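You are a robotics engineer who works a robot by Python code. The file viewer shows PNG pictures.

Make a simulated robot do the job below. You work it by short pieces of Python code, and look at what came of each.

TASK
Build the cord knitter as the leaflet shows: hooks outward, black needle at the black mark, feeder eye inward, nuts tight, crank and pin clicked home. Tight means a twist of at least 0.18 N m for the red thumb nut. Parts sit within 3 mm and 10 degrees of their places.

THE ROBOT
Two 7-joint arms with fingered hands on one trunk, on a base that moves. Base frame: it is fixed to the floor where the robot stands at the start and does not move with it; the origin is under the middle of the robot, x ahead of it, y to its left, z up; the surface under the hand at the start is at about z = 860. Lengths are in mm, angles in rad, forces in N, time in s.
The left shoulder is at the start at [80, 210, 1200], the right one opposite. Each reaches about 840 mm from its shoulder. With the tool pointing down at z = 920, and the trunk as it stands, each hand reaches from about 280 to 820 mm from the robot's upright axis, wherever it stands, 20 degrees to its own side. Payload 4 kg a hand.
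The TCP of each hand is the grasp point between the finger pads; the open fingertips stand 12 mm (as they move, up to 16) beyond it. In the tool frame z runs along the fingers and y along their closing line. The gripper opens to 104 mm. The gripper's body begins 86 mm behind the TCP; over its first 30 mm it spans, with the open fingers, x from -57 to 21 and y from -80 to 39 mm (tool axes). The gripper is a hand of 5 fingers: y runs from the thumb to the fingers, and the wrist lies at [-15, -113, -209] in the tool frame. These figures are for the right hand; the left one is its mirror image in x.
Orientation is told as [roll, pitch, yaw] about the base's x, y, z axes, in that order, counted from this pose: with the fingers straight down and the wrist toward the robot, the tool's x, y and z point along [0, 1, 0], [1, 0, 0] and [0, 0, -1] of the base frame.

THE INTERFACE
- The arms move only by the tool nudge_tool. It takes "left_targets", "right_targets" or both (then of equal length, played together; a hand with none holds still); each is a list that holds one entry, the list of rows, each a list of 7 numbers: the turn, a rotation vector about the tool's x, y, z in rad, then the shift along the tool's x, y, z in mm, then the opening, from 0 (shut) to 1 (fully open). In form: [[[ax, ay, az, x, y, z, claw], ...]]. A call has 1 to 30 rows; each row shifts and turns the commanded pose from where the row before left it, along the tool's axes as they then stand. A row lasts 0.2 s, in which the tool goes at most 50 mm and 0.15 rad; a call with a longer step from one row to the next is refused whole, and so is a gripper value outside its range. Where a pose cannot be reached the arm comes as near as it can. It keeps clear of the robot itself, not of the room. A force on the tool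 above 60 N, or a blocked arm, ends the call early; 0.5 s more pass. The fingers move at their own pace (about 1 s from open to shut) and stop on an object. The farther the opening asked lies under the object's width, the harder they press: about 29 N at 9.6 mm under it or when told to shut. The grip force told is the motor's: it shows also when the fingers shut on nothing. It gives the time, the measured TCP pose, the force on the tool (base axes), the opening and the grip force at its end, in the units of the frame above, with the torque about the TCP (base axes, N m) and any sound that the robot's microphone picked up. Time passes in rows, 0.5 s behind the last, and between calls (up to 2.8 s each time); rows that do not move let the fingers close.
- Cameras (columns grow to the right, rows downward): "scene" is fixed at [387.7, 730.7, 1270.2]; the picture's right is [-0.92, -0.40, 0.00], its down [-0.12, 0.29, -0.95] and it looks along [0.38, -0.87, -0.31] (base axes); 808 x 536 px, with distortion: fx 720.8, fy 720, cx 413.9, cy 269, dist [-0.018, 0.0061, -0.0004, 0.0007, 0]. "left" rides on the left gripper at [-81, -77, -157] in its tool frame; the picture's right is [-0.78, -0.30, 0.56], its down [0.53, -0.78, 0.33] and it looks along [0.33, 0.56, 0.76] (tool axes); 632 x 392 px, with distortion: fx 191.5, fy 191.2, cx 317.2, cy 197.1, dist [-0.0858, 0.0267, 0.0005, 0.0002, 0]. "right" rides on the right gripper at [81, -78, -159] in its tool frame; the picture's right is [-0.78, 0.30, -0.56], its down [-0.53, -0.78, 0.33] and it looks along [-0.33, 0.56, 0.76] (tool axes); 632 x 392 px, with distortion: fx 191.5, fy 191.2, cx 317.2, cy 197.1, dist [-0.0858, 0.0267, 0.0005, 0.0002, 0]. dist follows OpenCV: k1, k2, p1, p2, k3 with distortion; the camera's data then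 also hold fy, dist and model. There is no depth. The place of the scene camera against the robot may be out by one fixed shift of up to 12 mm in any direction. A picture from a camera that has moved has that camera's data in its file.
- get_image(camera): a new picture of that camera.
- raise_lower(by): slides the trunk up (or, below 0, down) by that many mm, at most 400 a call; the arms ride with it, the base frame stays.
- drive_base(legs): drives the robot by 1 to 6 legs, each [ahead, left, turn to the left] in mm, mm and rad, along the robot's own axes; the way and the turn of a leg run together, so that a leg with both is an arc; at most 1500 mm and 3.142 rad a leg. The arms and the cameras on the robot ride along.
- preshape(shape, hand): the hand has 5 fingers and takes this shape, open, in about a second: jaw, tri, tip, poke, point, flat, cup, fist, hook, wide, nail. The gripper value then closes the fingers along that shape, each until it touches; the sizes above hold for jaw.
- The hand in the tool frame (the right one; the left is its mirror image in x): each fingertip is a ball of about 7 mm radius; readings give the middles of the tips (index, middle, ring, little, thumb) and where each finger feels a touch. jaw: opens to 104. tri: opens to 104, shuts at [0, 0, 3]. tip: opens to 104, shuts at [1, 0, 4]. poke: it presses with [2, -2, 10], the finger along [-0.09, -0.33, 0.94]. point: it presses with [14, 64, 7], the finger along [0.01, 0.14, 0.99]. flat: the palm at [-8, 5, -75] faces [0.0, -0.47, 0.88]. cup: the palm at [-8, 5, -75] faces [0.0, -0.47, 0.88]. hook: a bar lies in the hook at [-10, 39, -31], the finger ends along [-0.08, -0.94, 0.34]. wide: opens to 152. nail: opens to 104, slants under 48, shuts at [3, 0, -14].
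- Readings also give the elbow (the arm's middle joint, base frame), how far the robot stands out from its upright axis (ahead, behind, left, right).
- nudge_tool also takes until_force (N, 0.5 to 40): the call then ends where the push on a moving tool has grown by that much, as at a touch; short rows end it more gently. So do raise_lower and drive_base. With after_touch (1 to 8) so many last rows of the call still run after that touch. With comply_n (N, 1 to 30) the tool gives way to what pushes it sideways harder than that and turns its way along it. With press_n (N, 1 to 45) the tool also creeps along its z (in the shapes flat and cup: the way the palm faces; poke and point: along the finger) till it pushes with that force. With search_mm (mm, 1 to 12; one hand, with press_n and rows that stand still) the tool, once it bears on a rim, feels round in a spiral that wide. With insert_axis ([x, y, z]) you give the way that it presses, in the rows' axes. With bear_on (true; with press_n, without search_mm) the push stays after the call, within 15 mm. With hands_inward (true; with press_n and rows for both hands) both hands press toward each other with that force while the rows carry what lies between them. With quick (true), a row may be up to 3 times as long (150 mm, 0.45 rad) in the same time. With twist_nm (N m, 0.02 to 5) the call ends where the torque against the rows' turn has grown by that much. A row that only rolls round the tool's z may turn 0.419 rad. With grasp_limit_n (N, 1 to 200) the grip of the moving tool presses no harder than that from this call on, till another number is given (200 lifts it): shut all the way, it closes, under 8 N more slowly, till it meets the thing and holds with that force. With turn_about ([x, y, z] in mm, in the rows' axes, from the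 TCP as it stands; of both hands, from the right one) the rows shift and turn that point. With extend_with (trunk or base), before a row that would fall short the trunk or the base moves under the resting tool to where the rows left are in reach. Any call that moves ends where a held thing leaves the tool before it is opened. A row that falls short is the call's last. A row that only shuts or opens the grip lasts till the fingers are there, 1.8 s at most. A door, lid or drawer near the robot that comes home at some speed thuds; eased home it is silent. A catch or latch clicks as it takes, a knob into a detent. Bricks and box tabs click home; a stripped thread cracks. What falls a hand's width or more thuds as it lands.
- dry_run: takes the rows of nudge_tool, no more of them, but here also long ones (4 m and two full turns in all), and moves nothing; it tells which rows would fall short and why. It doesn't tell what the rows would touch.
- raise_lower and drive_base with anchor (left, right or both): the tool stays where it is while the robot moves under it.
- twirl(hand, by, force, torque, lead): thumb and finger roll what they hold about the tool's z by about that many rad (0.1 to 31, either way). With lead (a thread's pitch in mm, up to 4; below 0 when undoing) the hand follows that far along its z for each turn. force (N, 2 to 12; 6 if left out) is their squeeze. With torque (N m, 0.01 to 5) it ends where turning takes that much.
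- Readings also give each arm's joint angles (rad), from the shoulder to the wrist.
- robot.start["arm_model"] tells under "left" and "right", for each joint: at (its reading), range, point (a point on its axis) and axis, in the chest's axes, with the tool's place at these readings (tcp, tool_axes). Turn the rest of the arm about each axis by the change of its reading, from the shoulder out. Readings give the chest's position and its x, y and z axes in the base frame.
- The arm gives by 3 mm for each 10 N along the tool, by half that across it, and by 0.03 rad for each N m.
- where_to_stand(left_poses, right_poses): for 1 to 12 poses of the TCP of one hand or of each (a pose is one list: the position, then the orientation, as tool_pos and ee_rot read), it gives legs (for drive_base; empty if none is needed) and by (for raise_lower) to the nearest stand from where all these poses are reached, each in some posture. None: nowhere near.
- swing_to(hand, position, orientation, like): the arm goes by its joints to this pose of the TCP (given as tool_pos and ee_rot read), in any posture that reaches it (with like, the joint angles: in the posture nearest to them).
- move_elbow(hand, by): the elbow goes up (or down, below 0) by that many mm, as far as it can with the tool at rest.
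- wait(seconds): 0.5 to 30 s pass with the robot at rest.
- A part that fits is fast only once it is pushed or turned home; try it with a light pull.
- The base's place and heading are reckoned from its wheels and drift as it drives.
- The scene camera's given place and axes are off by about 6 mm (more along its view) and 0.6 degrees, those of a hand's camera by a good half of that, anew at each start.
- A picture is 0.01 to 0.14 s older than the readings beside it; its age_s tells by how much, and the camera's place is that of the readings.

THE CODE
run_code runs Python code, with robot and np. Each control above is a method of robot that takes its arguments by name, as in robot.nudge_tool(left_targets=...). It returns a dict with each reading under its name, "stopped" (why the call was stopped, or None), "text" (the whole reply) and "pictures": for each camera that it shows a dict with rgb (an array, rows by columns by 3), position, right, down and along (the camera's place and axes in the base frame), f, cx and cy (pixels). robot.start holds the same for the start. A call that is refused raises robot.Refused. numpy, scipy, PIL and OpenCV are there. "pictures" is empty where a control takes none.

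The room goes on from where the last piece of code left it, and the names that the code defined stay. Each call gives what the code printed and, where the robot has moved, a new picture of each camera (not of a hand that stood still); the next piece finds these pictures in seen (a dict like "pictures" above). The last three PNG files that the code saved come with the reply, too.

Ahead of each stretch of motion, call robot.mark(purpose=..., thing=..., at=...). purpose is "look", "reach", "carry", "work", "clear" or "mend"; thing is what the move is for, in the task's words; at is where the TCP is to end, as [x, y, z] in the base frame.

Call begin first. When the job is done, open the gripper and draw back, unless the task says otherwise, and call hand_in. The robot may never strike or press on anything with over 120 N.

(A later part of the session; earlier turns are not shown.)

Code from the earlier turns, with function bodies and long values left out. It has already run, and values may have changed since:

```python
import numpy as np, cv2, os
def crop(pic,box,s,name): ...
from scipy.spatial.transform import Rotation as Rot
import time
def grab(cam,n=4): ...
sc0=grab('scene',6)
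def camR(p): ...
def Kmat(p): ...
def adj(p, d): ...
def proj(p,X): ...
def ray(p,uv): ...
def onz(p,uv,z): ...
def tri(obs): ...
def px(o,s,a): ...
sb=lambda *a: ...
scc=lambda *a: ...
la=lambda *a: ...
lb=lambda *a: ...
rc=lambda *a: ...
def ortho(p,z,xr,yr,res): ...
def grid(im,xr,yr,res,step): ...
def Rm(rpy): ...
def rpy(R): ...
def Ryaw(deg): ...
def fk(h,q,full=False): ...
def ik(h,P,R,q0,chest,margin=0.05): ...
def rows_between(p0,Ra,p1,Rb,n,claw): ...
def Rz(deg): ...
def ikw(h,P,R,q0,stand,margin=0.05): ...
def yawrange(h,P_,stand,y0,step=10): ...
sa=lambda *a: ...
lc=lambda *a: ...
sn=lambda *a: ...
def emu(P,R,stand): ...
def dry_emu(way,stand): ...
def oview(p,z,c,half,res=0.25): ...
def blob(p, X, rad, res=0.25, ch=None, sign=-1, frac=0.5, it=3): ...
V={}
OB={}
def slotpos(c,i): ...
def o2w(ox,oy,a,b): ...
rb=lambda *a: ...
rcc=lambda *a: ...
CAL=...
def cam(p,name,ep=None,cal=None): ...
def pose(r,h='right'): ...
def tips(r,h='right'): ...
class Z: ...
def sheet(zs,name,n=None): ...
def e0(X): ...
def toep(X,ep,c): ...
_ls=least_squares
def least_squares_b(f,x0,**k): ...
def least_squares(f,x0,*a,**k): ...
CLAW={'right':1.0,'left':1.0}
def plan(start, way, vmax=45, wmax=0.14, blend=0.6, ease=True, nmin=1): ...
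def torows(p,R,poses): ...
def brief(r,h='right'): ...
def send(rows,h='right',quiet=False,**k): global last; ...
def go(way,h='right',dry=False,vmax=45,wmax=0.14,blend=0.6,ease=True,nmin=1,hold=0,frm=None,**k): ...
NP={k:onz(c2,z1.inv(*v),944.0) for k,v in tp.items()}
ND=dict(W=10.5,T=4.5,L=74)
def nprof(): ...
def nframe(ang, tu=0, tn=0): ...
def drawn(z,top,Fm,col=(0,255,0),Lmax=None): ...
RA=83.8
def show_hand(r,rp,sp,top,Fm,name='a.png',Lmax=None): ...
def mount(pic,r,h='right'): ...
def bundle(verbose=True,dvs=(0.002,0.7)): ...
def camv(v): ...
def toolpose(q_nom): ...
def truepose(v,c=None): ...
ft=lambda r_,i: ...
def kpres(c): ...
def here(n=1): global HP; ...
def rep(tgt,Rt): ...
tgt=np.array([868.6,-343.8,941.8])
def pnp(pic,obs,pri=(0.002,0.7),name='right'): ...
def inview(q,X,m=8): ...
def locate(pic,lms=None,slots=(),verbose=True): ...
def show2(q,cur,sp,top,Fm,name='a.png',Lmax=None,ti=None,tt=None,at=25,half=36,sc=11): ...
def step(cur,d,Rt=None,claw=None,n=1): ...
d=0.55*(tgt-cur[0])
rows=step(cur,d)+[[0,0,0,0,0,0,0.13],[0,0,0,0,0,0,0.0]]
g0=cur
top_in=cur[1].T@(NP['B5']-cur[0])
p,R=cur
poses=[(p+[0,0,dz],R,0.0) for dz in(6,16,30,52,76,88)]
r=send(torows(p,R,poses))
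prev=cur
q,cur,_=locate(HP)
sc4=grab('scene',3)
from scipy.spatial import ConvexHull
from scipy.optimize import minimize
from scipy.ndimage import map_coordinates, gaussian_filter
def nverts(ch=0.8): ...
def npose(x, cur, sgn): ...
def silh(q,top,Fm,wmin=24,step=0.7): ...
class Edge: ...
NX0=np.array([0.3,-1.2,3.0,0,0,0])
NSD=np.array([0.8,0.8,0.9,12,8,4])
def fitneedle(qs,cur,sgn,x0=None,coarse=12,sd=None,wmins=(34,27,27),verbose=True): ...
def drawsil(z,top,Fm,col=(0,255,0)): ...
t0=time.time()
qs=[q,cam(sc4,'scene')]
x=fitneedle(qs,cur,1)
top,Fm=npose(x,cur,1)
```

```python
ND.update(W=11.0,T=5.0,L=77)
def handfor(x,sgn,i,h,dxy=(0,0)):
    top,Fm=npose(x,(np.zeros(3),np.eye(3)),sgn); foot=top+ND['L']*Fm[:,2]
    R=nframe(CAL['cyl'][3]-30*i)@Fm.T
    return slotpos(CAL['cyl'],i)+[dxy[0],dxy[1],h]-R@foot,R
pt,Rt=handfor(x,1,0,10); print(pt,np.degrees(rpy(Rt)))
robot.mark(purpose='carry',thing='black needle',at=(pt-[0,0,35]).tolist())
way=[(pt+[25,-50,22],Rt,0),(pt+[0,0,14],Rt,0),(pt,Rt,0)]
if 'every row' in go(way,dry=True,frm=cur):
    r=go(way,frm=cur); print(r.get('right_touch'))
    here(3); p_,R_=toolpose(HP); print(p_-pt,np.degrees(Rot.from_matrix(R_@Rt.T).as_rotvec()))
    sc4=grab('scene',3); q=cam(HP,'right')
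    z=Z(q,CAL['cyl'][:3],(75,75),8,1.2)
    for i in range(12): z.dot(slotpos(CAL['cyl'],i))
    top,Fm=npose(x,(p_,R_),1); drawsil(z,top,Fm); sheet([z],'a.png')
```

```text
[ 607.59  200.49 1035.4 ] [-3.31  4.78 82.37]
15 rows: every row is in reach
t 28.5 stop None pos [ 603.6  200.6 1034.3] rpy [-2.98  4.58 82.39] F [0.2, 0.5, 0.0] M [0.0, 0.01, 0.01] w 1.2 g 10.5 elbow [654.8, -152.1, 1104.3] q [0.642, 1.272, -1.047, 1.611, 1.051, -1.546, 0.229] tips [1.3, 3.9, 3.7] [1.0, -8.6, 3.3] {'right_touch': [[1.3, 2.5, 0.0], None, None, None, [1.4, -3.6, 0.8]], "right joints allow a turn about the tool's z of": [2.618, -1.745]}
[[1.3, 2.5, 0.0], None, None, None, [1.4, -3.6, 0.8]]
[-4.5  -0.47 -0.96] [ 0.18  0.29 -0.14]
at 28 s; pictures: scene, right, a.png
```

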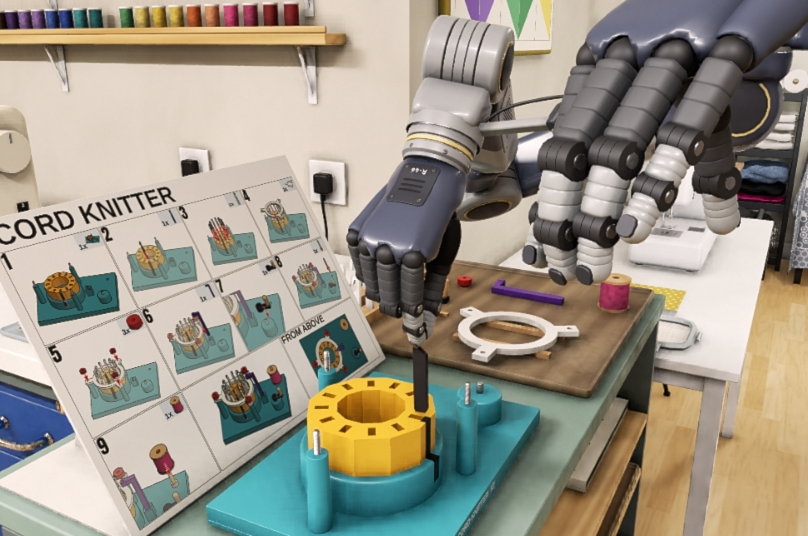

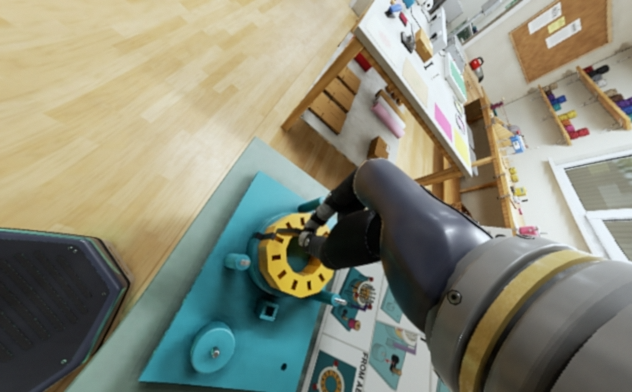

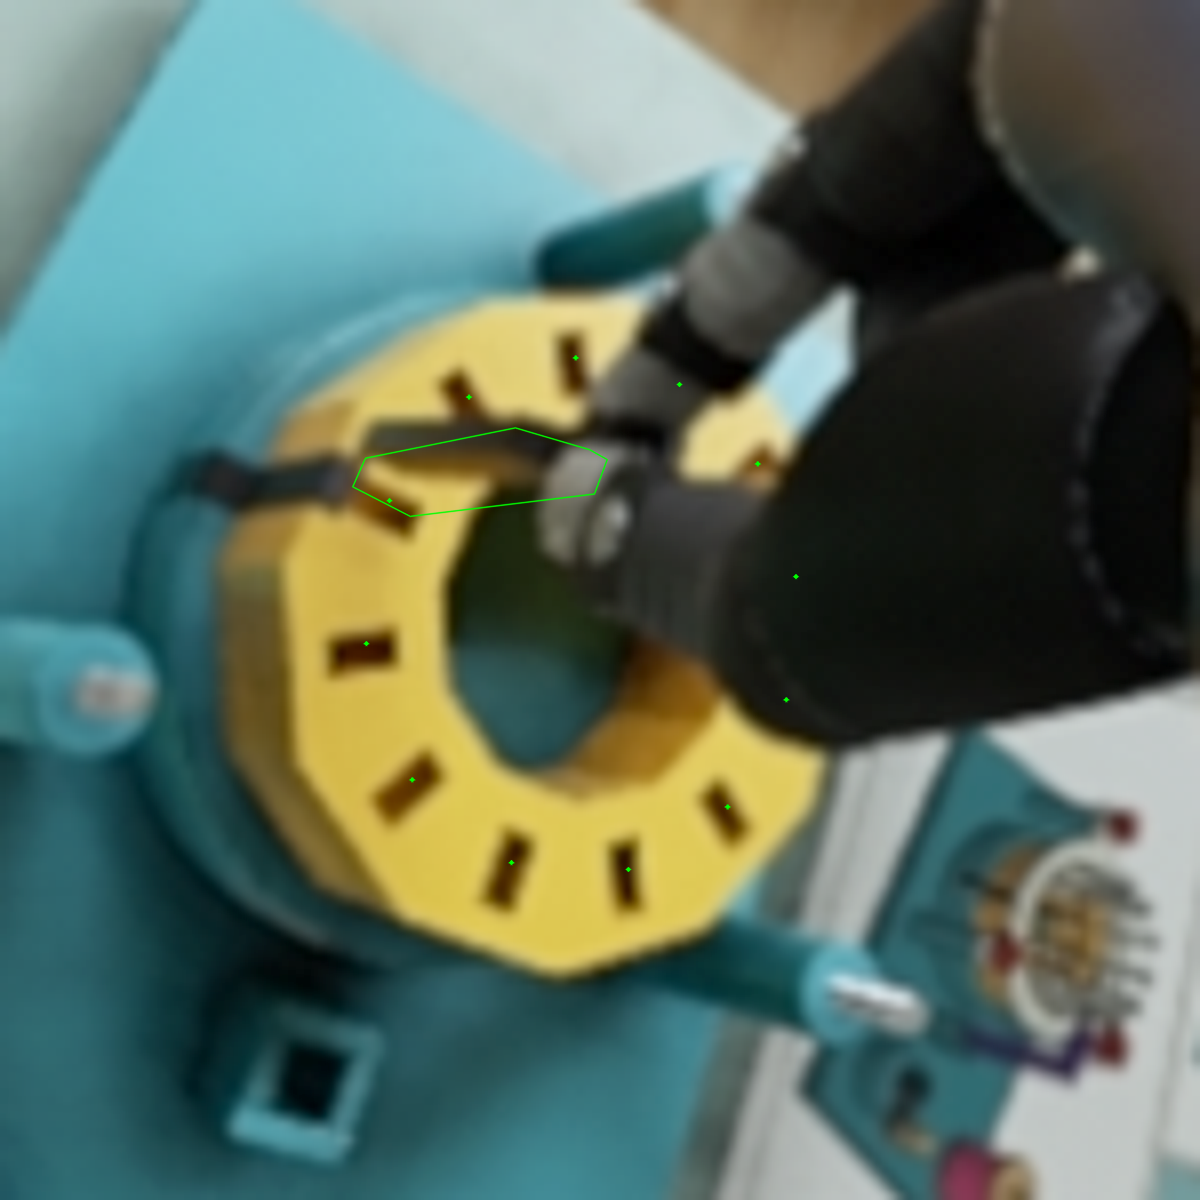

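```python
V['r5']=(HP,'right',1); q=cam(HP,'right')
for i in (2,7,8,9,10,11): OB[('r5','slot%d'%i)]=(blob(q,slotpos(CAL['cyl'],i),8.5,it=5),0.15)
OB[('r5','pinhole')]=(blob(q,CAL['L']['pinhole'],8,ch=1,it=5),0.2); OB[('r5','socket')]=(z.inv(310,1080),0.4)
OB[('r5','stud2')]=(z.inv(130,690),0.6); OB[('r5','stud3')]=(z.inv(905,1010),0.6)
sd=bundle()
cur=truepose('r5'); print(cur[0]-pt)
qs=[camv('r5'),cam(sc4,'scene')]; x1=fitneedle(qs,cur,1,x0=np.r_[NX0[:3],-8,3,0])
top,Fm=npose(x1,cur,1)
zs=[drawsil(Z(k,top+45*Fm[:,2],h,s,1.4),top,Fm) for k,h,s in zip(qs,(30,50),(15,9))]
sheet(zs,'a.png')
w=robot.wait(seconds=1.0); last=w
hp2=grab('right',3); s2=grab('scene',3)
q2,cur2,_=locate(hp2,lms=[],slots=(2,7,8,9,10,11))
x2=fitneedle([q2,cam(s2,'scene')],cur2,1,x0=np.r_[NX0[:3],x1[3:5],0],coarse=4)
```

```text
scene [0.59 0.73 0.1 ] [1.02 2.2  3.86] sd [0.07 0.11 0.09] [1.71 1.17 2.04]
left [0.1  0.11 0.17] [ 0.13  1.85 -9.14] sd [0.14 0.14 0.12] [1.17 1.16 1.09]
right [-0.32  0.07 -0.4 ] [4.54 0.76 2.26] sd [0.1  0.12 0.09] [0.56 0.58 0.64]
cyl [652.98 195.06 950.71 174.95  45.  ] [0.71 0.69 0.66 0.1  0.09] ep {0: (array([-0.14,  8.24]), np.float64(-1.24))} cost 287.24194609825815 364
sc0 rms 0.31 {'pintop': array([-0.33, -1.03]), 'handle': array([-0.3 , -0.65]), 'stud2': array([0.84, 0.53]), 'lfBR': array([-0.51, -0.62])} 
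l0 rms 0.35 {'pintop': array([-1.82, -0.2 ]), 'handle': array([-1.18,  0.41])} (array([-0.01,  0.04, -0.06]), array([-0.38,  0.21,  0.7 ]))
r0 rms 0.26 {'pintop': array([ 0.72, -0.6 ]), 'handle': array([0.64, 0.06])} (array([-0.04,  0.08,  0.04]), array([ 0.34, -0.25, -0.15]))
r1 rms 0.23 {'lfBR': array([-0.8 , -0.35])} (array([-0.1 ,  0.19,  0.07]), array([ 1.03,  0.04, -1.8 ]))
l1 rms 0.11 {} (array([ 0.01, -0.01,  0.08]), array([ 0.22, -0.17, -0.66]))
r2 rms 0.18 {} (array([-0.01, -0.03,  0.09]), array([-0.07, -0.38, -0.43]))
r3 rms 0.12 {} (array([-0.09,  0.11,  0.1 ]), array([-0.04,  0.2 , -0.05]))
r5 rms 0.74 {'slot2': array([-1.52, -2.05]), 'slot7': array([-0.29,  0.73]), 'slot10': array([0.62, 0.13]), 'slot11': array([1.01, 0.44]), 'stud2': array([1.16, 0.58])} (array([ 0.26, -0.3 , -0.33]), array([-1.12,  0.29,  2.86]))
[-6.55  0.44  1.55]
x [-1.98  0.64  4.74 -9.23  5.99 -1.9 ] scores [7.9  9.15] foot [599.9  206.78 962.1 ] foot in tool [ 5.53 11.81 73.95] dir [ -2.74   4.78 -57.03] hook 174.9
pnp [ 0.07 -0.03 -0.  ] [ 0.24  0.68 -0.39] res {2: 3.81, 7: 0.25, 8: 0.17, 9: 0.2, 10: 0.25, 11: 0.44}
x [-0.13 -0.66  2.51 -9.24  5.75 -2.59] scores [8.01 9.14] foot [600.59 206.24 961.54] foot in tool [ 7.16 10.48 71.74] dir [ -2.36   4.94 -57.04] hook 175.2
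at 29 s; pictures: scene, a.png
```

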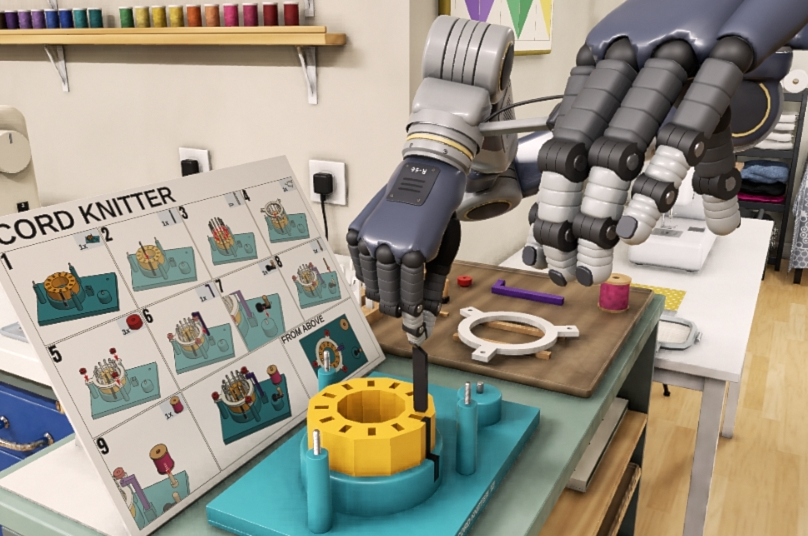

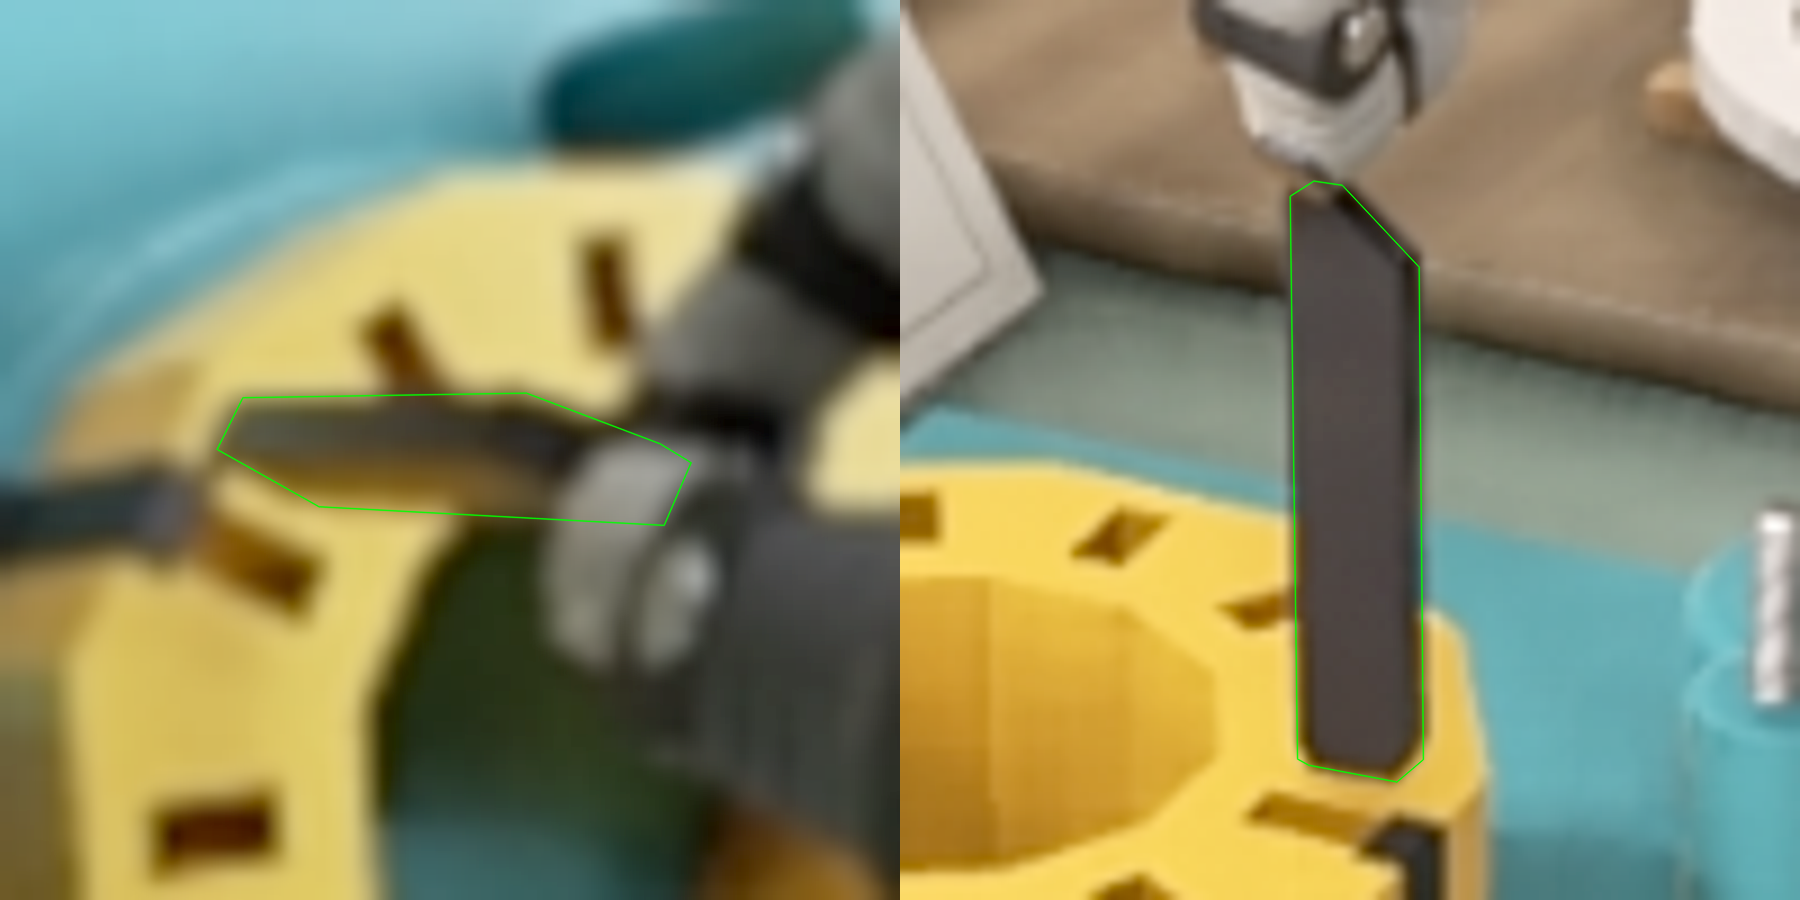

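```python
del OB[('r5','slot2')]
sd=bundle()
def pnp(pic,obs,pri=(0.002,0.7),name='right'):
    base=cam(pic,name)
    if not obs: return np.zeros(6),np.zeros((0,2))
    X=np.array([o[0] for o in obs]); uv=np.array([o[1] for o in obs]); sg=np.array([o[2] for o in obs],float)[:,None]
    for it in range(len(obs)):
        f=lambda d:np.r_[((proj(adj(base,d),X)-uv)/sg).ravel(),d/([pri[0]]*3+[pri[1]]*3)]
        s=_ls(f,np.zeros(6),x_scale='jac',loss='soft_l1'); res=proj(adj(base,s.x),X)-uv
        e=np.hypot(*res.T)/sg[:,0]
        if e.max()<3: break
        sg[e.argmax()]=100
    return s.x,res
cur=truepose('r5'); print(cur[0]-pt)
qs=[camv('r5'),cam(sc4,'scene')]; x1=fitneedle(qs,cur,1,x0=np.r_[NX0[:3],-9,6,0],coarse=2)
print(slotpos(CAL['cyl'],0))
def slotrect(z,i,col=(255,0,255),L=12,W=6):
    Fm=nframe(CAL['cyl'][3]-30*i); c=slotpos(CAL['cyl'],i)
    return z.line([c+a*L/2*Fm[:,0]+b*W/2*Fm[:,1] for a,b in((1,1),(1,-1),(-1,-1),(-1,1))],col,True)
z1_=Z(cam(sc0,'scene'),CAL['cyl'][:3],(68,36),12); z2_=Z(camv('r5'),CAL['cyl'][:3],(45,50),14)
for i in range(12): slotrect(z1_,i); slotrect(z2_,i)
sheet([z1_],'a.png'); sheet([z2_],'b.png')
```

```text
scene [0.44 0.65 0.13] [ 2.01 -0.71  3.05] sd [0.07 0.11 0.09] [1.72 1.17 2.04]
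left [-0.05  0.09  0.16] [-0.84  1.48 -9.89] sd [0.14 0.14 0.12] [1.17 1.16 1.09]
right [-0.14  0.1  -0.25] [4.18 1.78 3.31] sd [0.1  0.12 0.09] [0.56 0.58 0.65]
cyl [651.74 195.08 952.16 175.23  45.07] [0.71 0.68 0.66 0.1  0.09] ep {0: (array([-0.87,  6.78]), np.float64(-1.16))} cost 42.777467577727606 362
sc0 rms 0.25 {'pintop': array([-0.13, -0.87])} 
l0 rms 0.32 {'pintop': array([-1.62, -0.06]), 'handle': array([-1.11,  0.41])} (array([ 0.05,  0.  , -0.01]), array([-0.02,  0.06,  0.3 ]))
r0 rms 0.26 {'pintop': array([ 0.74, -0.48]), 'handle': array([0.75, 0.1 ])} (array([-0.02, -0.02, -0.03]), array([ 0.  ,  0.01, -0.01]))
r1 rms 0.18 {'stud2': array([-0.13, -0.71]), 'lfBR': array([-0.61, -0.15])} (array([-0.05,  0.06, -0.05]), array([ 0.29, -0.3 , -0.45]))
l1 rms 0.09 {} (array([-0.07,  0.02,  0.03]), array([-0.18, -0.3 , -0.17]))
r2 rms 0.18 {} (array([ 0.05, -0.11,  0.01]), array([ 0.07, -0.3 , -0.29]))
r3 rms 0.09 {} (array([-0.  ,  0.06,  0.04]), array([-0.18,  0.48,  0.15]))
r5 rms 0.18 {'stud3': array([0.61, 0.06])} (array([0.04, 0.04, 0.03]), array([0.01, 0.41, 0.16]))
[-4.44  0.09 -0.72]
x [ 0.21 -0.94  2.01 -8.99  6.37 -3.44] scores [7.8  9.23] foot [599.15 205.24 962.58] foot in tool [ 8.33  9.81 71.21] dir [ -3.05   4.66 -57.03] hook 175.9
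[606.83 198.83 952.16]
at 29 s; pictures: a.png, b.png
```

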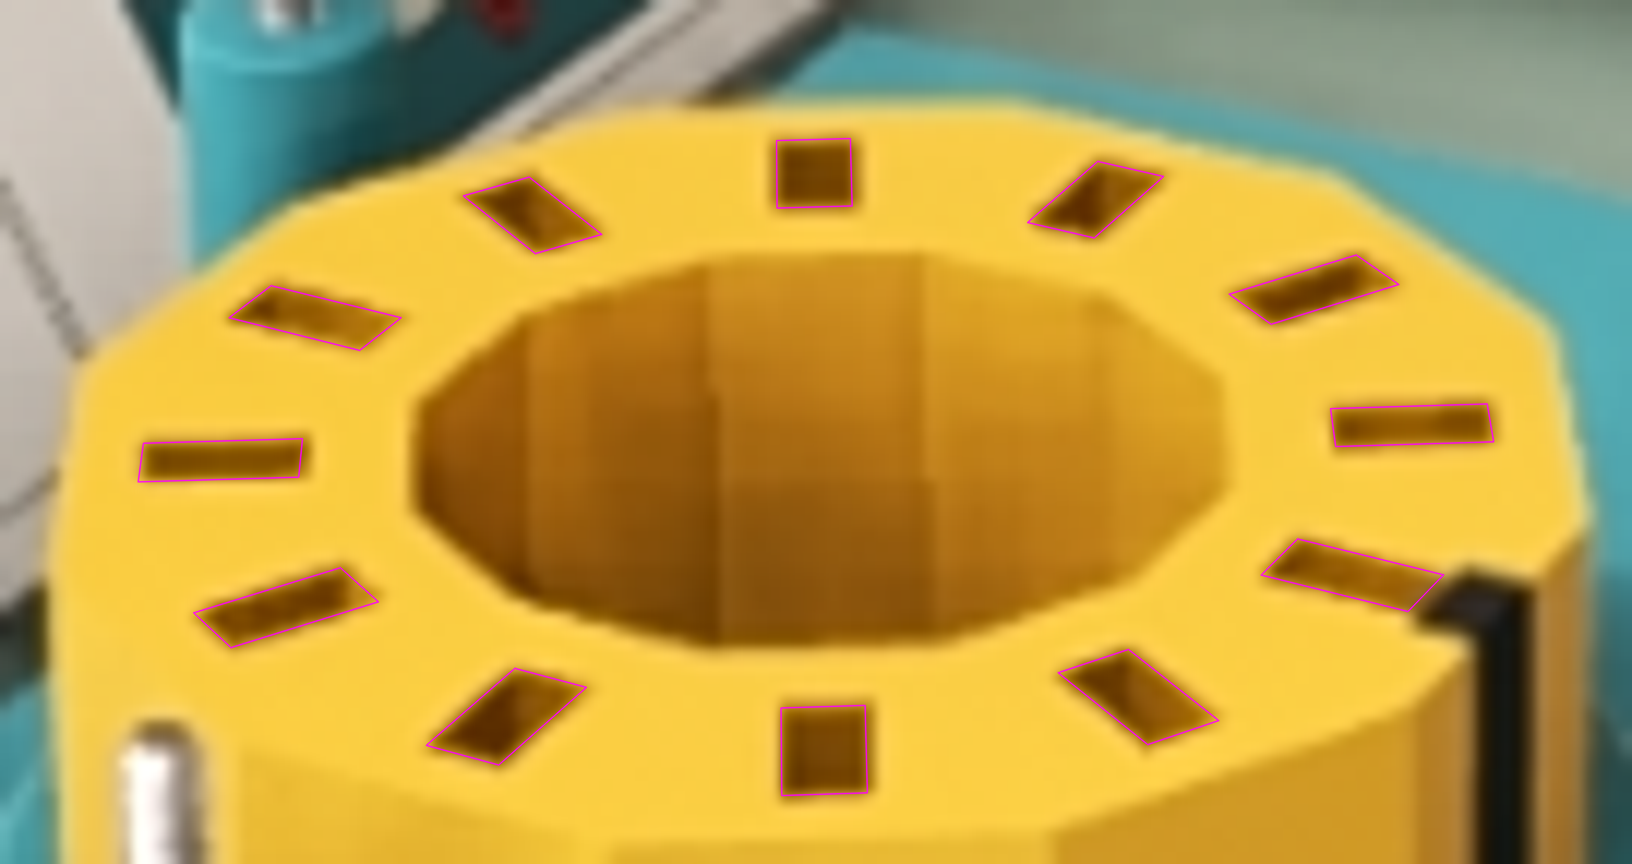

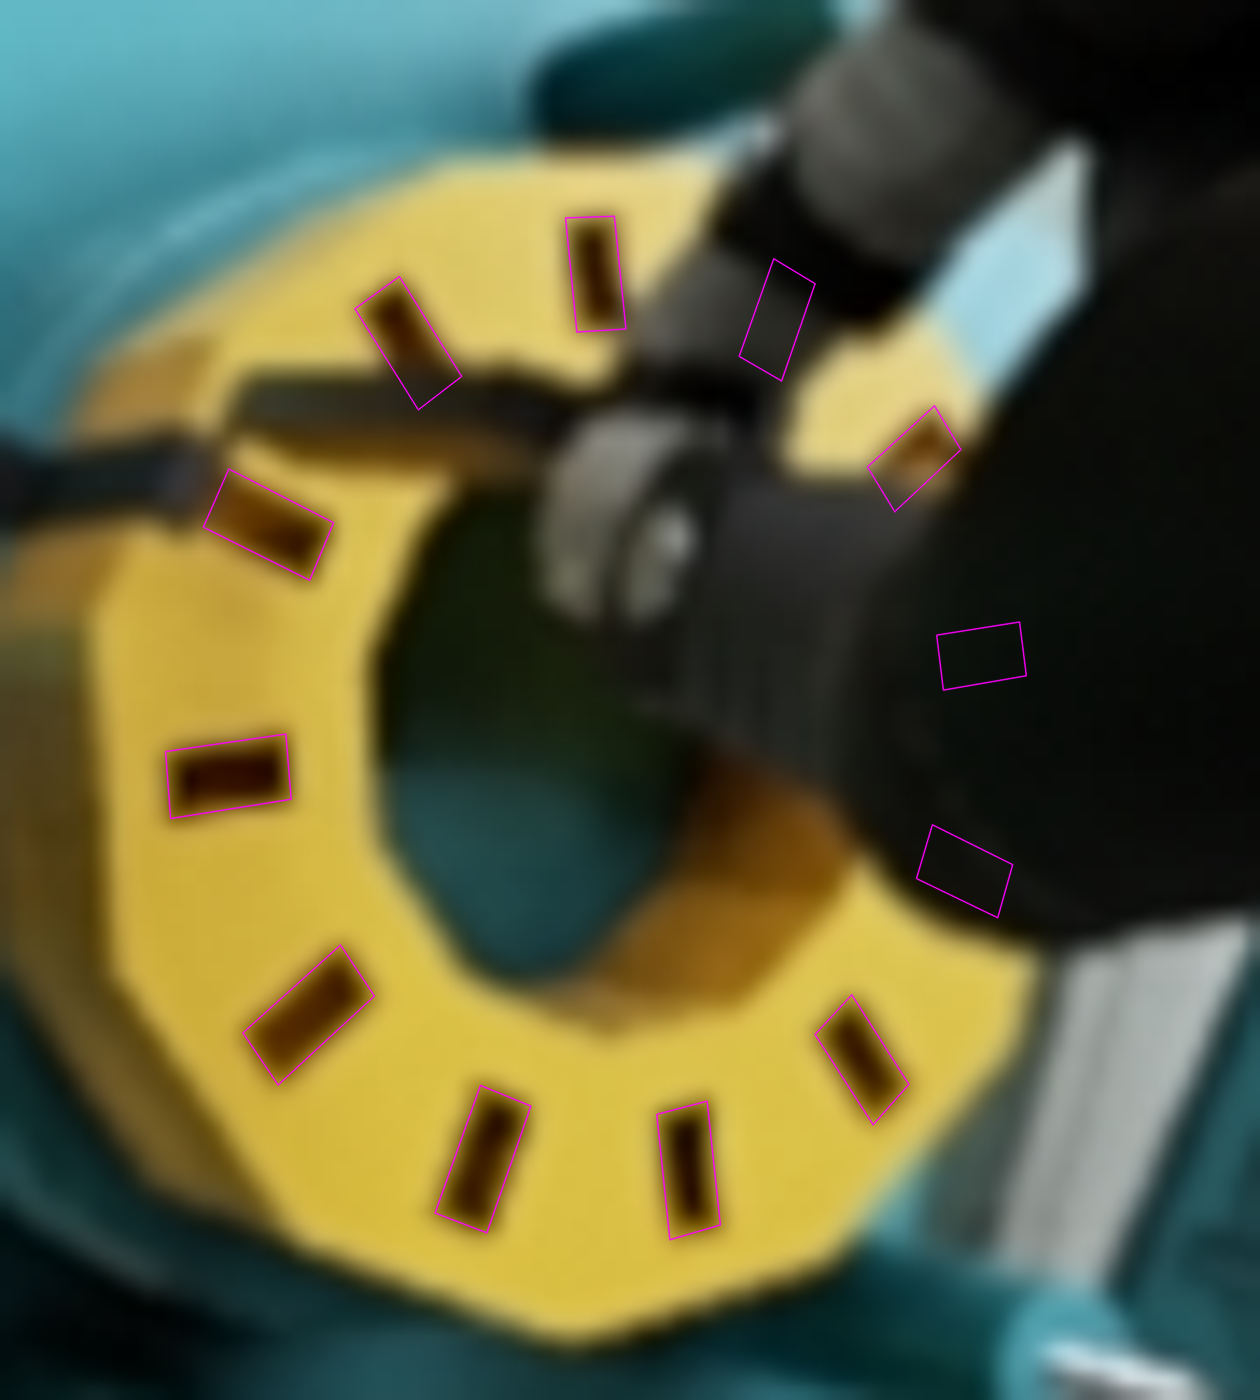

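```python
def measure(sgn,x0,slots,coarse=6,i=None,show=True,lms=[]):
    global sc4,qs,cur,xn
    here(3); sc4=grab('scene',3)
    q,cur,_=locate(HP,lms=lms,slots=slots)
    qs=[q,cam(sc4,'scene')]; xn=fitneedle(qs,cur,sgn,x0=np.r_[NX0[:3],x0[3:5],0],coarse=coarse)
    top,Fm=npose(xn,cur,sgn); foot=top+ND['L']*Fm[:,2]
    if i is not None:
        Fs=nframe(CAL['cyl'][3]-30*i); e=foot-slotpos(CAL['cyl'],i); print('foot - slot: world',e,'radial,tangent',Fs[:,:2].T@e,'lean r,t',Fs[:,:2].T@Fm[:,2]*57.3,'yaw err %.1f'%np.degrees(np.arcsin(Fm[:,0]@Fs[:,1])))
    if show:
        zs=[drawsil(Z(k,top+52*Fm[:,2],h,s,1.2),top,Fm) for k,h,s in zip(qs,(25,43),(12,7))]
        if i is not None:
            for z in zs: slotrect(z,i)
        sheet(zs,'a.png')
    return xn
pt,Rt=handfor(x1,1,0,5); print(pt,np.degrees(rpy(Rt)),pt-cur[0])
r=go([(pt,Rt,0)],frm=cur,nmin=3); print(r.get('right_touch'))
x2=measure(1,x1,(7,8,9,10,11),i=0,coarse=7); print('hand err',cur[0]-pt,np.degrees(Rot.from_matrix(cur[1]@Rt.T).as_rotvec()))
```

```text
[ 607.    200.05 1029.52] [-6.69  8.77 81.27] [ 3.85 -0.53 -5.16]
t 30.9 stop None pos [ 609.8  198.  1029.7] rpy [-6.82  8.65 81.25] F [0.4, -0.4, -1.3] M [-0.03, 0.02, 0.0] w 1.2 g 9.8 elbow [653.8, -139.0, 1116.2] q [0.607, 1.314, -1.08, 1.571, 1.028, -1.595, 0.229] tips [1.3, 3.9, 3.7] [1.0, -8.6, 3.3] {'right_touch': [[2.2, 2.4, -0.7], None, None, None, [1.5, -4.7, 1.2]], "right joints allow a turn about the tool's z of": [2.443, -1.745]}
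[[2.2, 2.4, -0.7], None, None, None, [1.5, -4.7, 1.2]]
pnp [-0.02 -0.04 -0.03] [-0.35 -0.33  0.01] res {7: 0.1, 8: 0.09, 9: 0.06, 10: 0.06, 11: 0.18}
x [ 0.69 -0.98  2.82 -9.11  6.04 -2.43] scores [6.89 8.71] foot [610.03 197.33 957.6 ] foot in tool [ 8.31 10.01 72.04] dir [  0.58   0.2  -57.3 ] hook 174.4
foot - slot: world [ 3.2  -1.5   5.44] radial,tangent [-3.31  1.23] lean r,t [-0.56 -0.25] yaw err -0.8
hand err [ 2.87 -1.65  1.28] [ 0.07 -0.15  0.13]
at 31 s; pictures: scene, right, a.png
```

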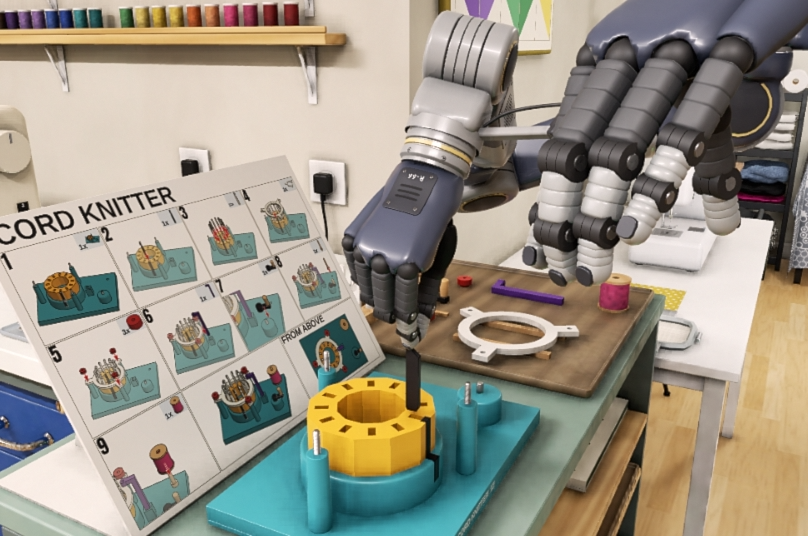

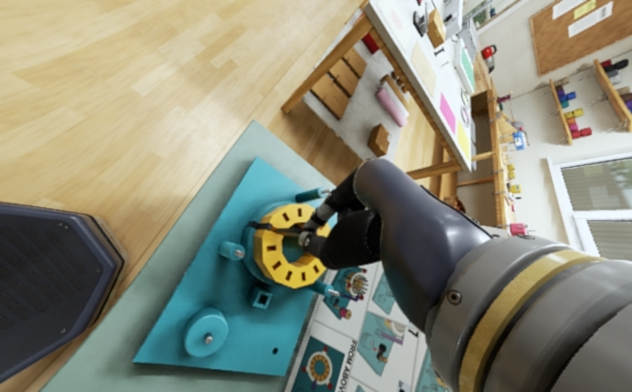

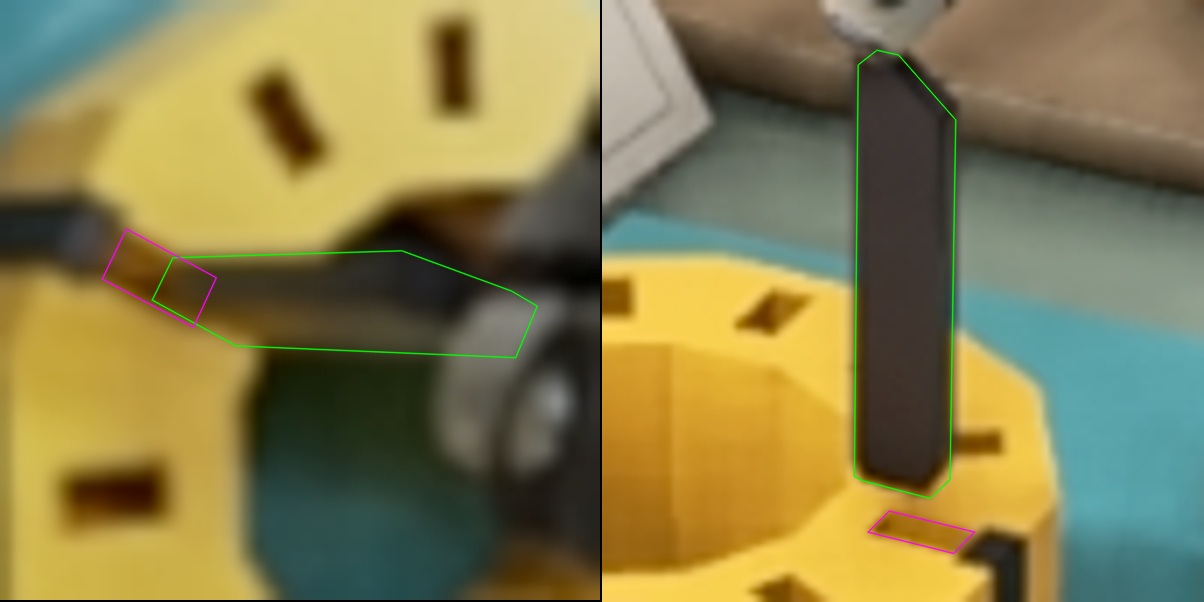

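```python
def footerr(i,sgn):
    top,Fm=npose(xn,cur,sgn); return top+ND['L']*Fm[:,2]-slotpos(CAL['cyl'],i)
d=np.array([0,0,2.5])-footerr(0,1); prev=cur
r=send(step(cur,d,n=4))
x2=measure(1,xn,(7,8,9,10,11),i=0,coarse=2); print('cmd',d,'moved',cur[0]-prev[0],np.degrees(Rot.from_matrix(cur[1]@prev[1].T).as_rotvec()))
```

```text
t 32.1 stop None pos [ 608.4  200.9 1028. ] rpy [-6.93  8.59 81.36] F [-0.9, -0.1, 0.6] M [0.0, 0.0, 0.0] w 1.3 g 10.1 elbow [653.3, -134.8, 1116.4] q [0.604, 1.323, -1.098, 1.566, 1.035, -1.581, 0.237] tips [1.7, 5.6, 3.9] [1.0, -8.6, 3.3] {'right_touch': [[1.6, 2.4, 0.1], None, None, None, [1.3, -4.7, 0.3]], "right joints allow a turn about the tool's z of": [2.443, -1.745]}
pnp [-0.02  0.04 -0.05] [ 0.09 -0.12  0.34] res {7: 0.08, 8: 0.16, 9: 0.08, 10: 0.09, 11: 0.27}
x [ 0.69 -0.43  2.44 -7.47  7.09 -2.27] scores [7.2  9.43] foot [607.08 198.46 954.85] foot in tool [ 9.55  8.54 71.81] dir [ -0.57  -1.46 -57.28] hook 174.1
foot - slot: world [ 0.25 -0.37  2.69] radial,tangent [-0.28  0.34] lean r,t [0.45 1.5 ] yaw err -1.1
cmd [-3.2   1.5  -2.94] moved [-1.58  2.6  -3.06] [-0.17 -0.07  0.04]
at 32 s; pictures: scene, a.png
```

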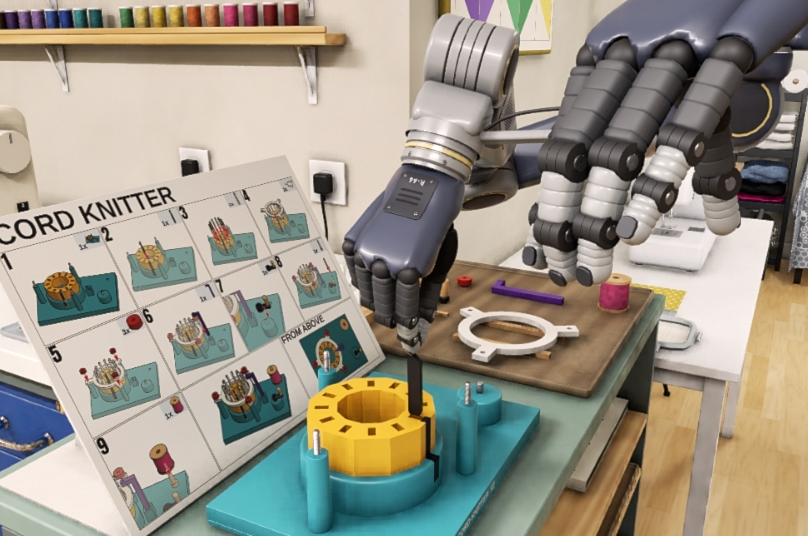

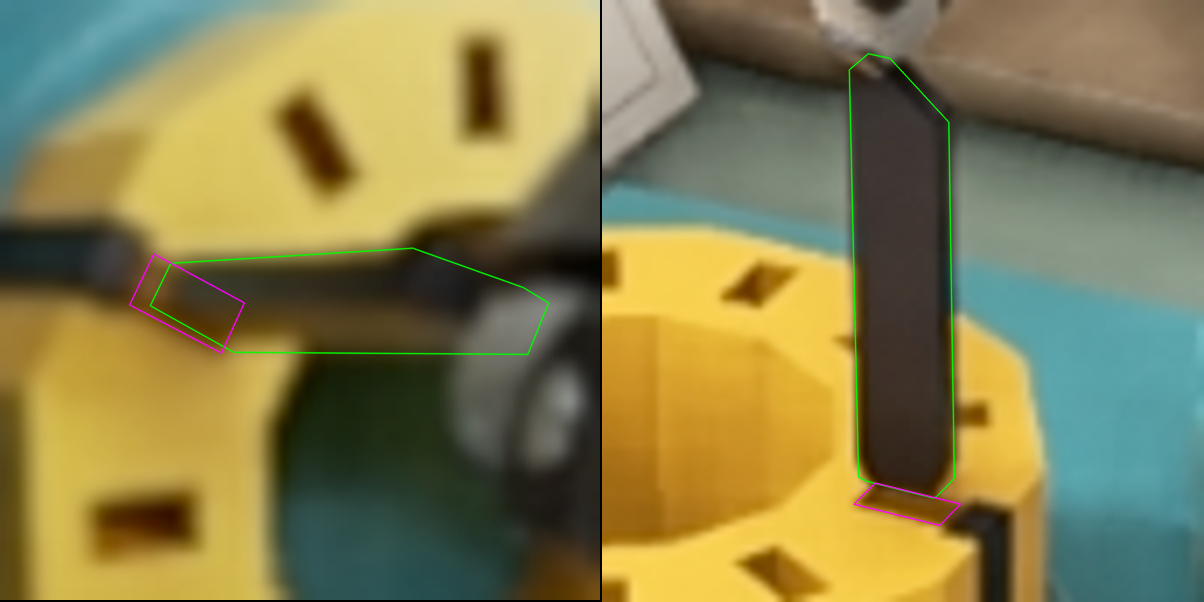

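```python
robot.mark(purpose='carry',thing='black needle',at=(cur[0]-[0,0,30]).tolist())
prev=cur
r=send(step(cur,[0,-0.4,-10],n=5),until_force=3); print(r.get('right_touch'))
here(3); sc4=grab('scene',3); q,cur,_=locate(HP,lms=[],slots=(7,8,9,10,11)); print('moved',cur[0]-prev[0])
top,Fm=npose(xn,cur,1); qs=[q,cam(sc4,'scene')]
sheet([slotrect(drawsil(Z(k,top+45*Fm[:,2],h,s,1.2),top,Fm),0) for k,h,s in zip(qs,(25,43),(12,7))],'a.png')
```

```text
t 33.6 stop None pos [ 608.9  200.1 1018.6] rpy [-6.82  8.71 81.36] F [0.9, 0.9, -0.6] M [0.02, 0.01, 0.0] w 1.5 g 10.0 elbow [655.4, -142.7, 1111.0] q [0.614, 1.299, -1.11, 1.573, 1.019, -1.567, 0.232] tips [1.7, 5.6, 3.9] [0.9, -7.1, 1.7] {'right_touch': [[2.6, 3.4, 1.9], None, None, None, [1.8, -3.0, 0.0]], "right joints allow a turn about the tool's z of": [2.443, -1.745]}
[[2.6, 3.4, 1.9], None, None, None, [1.8, -3.0, 0.0]]
pnp [-0.02 -0.02  0.02] [-0.5  -0.1   0.05] res {7: 0.04, 8: 0.14, 9: 0.06, 10: 0.08, 11: 0.08}
moved [ 1.32 -1.36 -9.14]
at 34 s; pictures: scene, right, a.png
```

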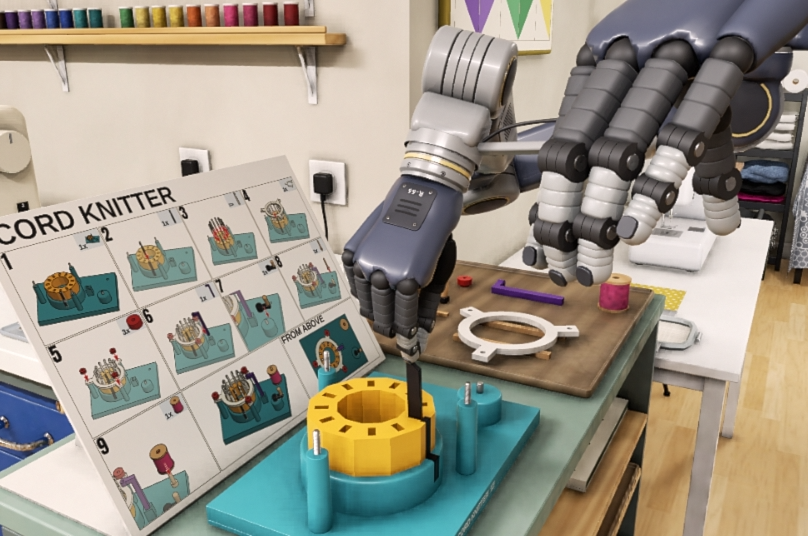

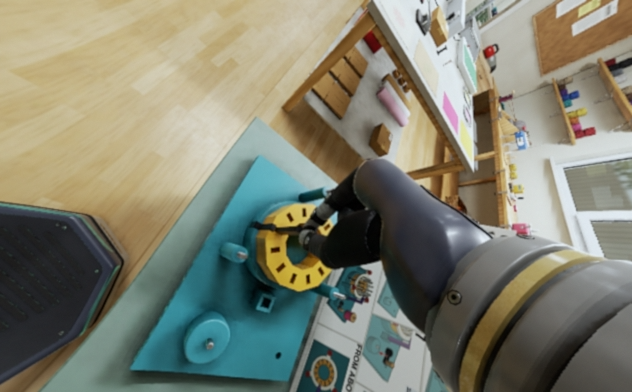

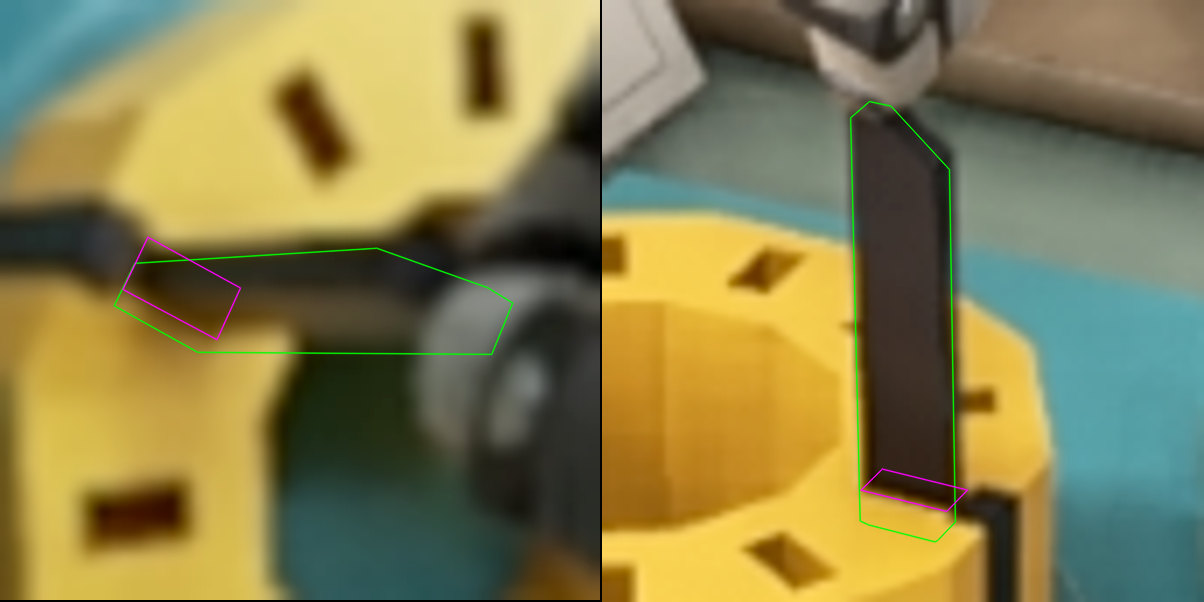

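```python
eye=cur[0]+cur[1]@xn[:3]; e=slotpos(CAL['cyl'],0)-eye; print(e); prev=cur
p,R=cur; ds=[(0.5,3),(1,7),(1,12),(1,17),(1,21),(1,25),(1,28),(1,31),(1,34),(1,37),(1,40)]
r=send(torows(p,R,[(p+[a*e[0],a*e[1],-b],R,0) for a,b in ds]),until_force=3); print(r.get('right_touch'))
here(3); sc4=grab('scene',3); q,cur,_=locate(HP,lms=[],slots=(7,8,9,10,11)); print('moved',cur[0]-prev[0],'eye',cur[0]+cur[1]@xn[:3]-slotpos(CAL['cyl'],0))
top,Fm=npose(xn,cur,1); qs=[q,cam(sc4,'scene')]
sheet([slotrect(drawsil(Z(k,top+15*Fm[:,2],h,s,1.2),top,Fm),0) for k,h,s in zip(qs,(35,60),(12,7))],'a.png')
```

```text
[ -2.27  -0.08 -64.03]
t 35.5 stop stopped in row 7 (right hand): the force on the tool changed by as much as was asked; the commanded pose now lies on the row's line, as far along as the tool got pos [607.2 198.5 995.8] rpy [-6.82  8.65 81.3 ] F [2.7, 0.6, -0.3] M [0.02, 0.0, 0.0] w 2.4 g 10.0 elbow [652.0, -147.1, 1095.5] q [0.625, 1.248, -1.141, 1.592, 0.974, -1.538, 0.239] tips [3.8, 4.7, 4.0] [1.9, -6.2, 3.0] {'right_touch': [[4.0, 5.0, 2.8], None, None, None, [2.9, -0.9, 0.2]], "right joints allow a turn about the tool's z of": [2.443, -1.745], 'stopped in row 7 (right hand)': "the force on the tool changed by as much as was asked; the commanded pose now lies on the row's line, as far along as the tool got"}
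[[4.0, 5.0, 2.8], None, None, None, [2.9, -0.9, 0.2]]
pnp [-0.06 -0.03 -0.03] [-0.   -0.78 -0.16] res {7: 8.78, 8: 0.14, 9: 0.26, 10: 0.07, 11: 0.29}
moved [ -3.02  -0.91 -22.1 ] eye [-0.76 -0.83 41.92]
at 35 s; pictures: scene, right, a.png
```

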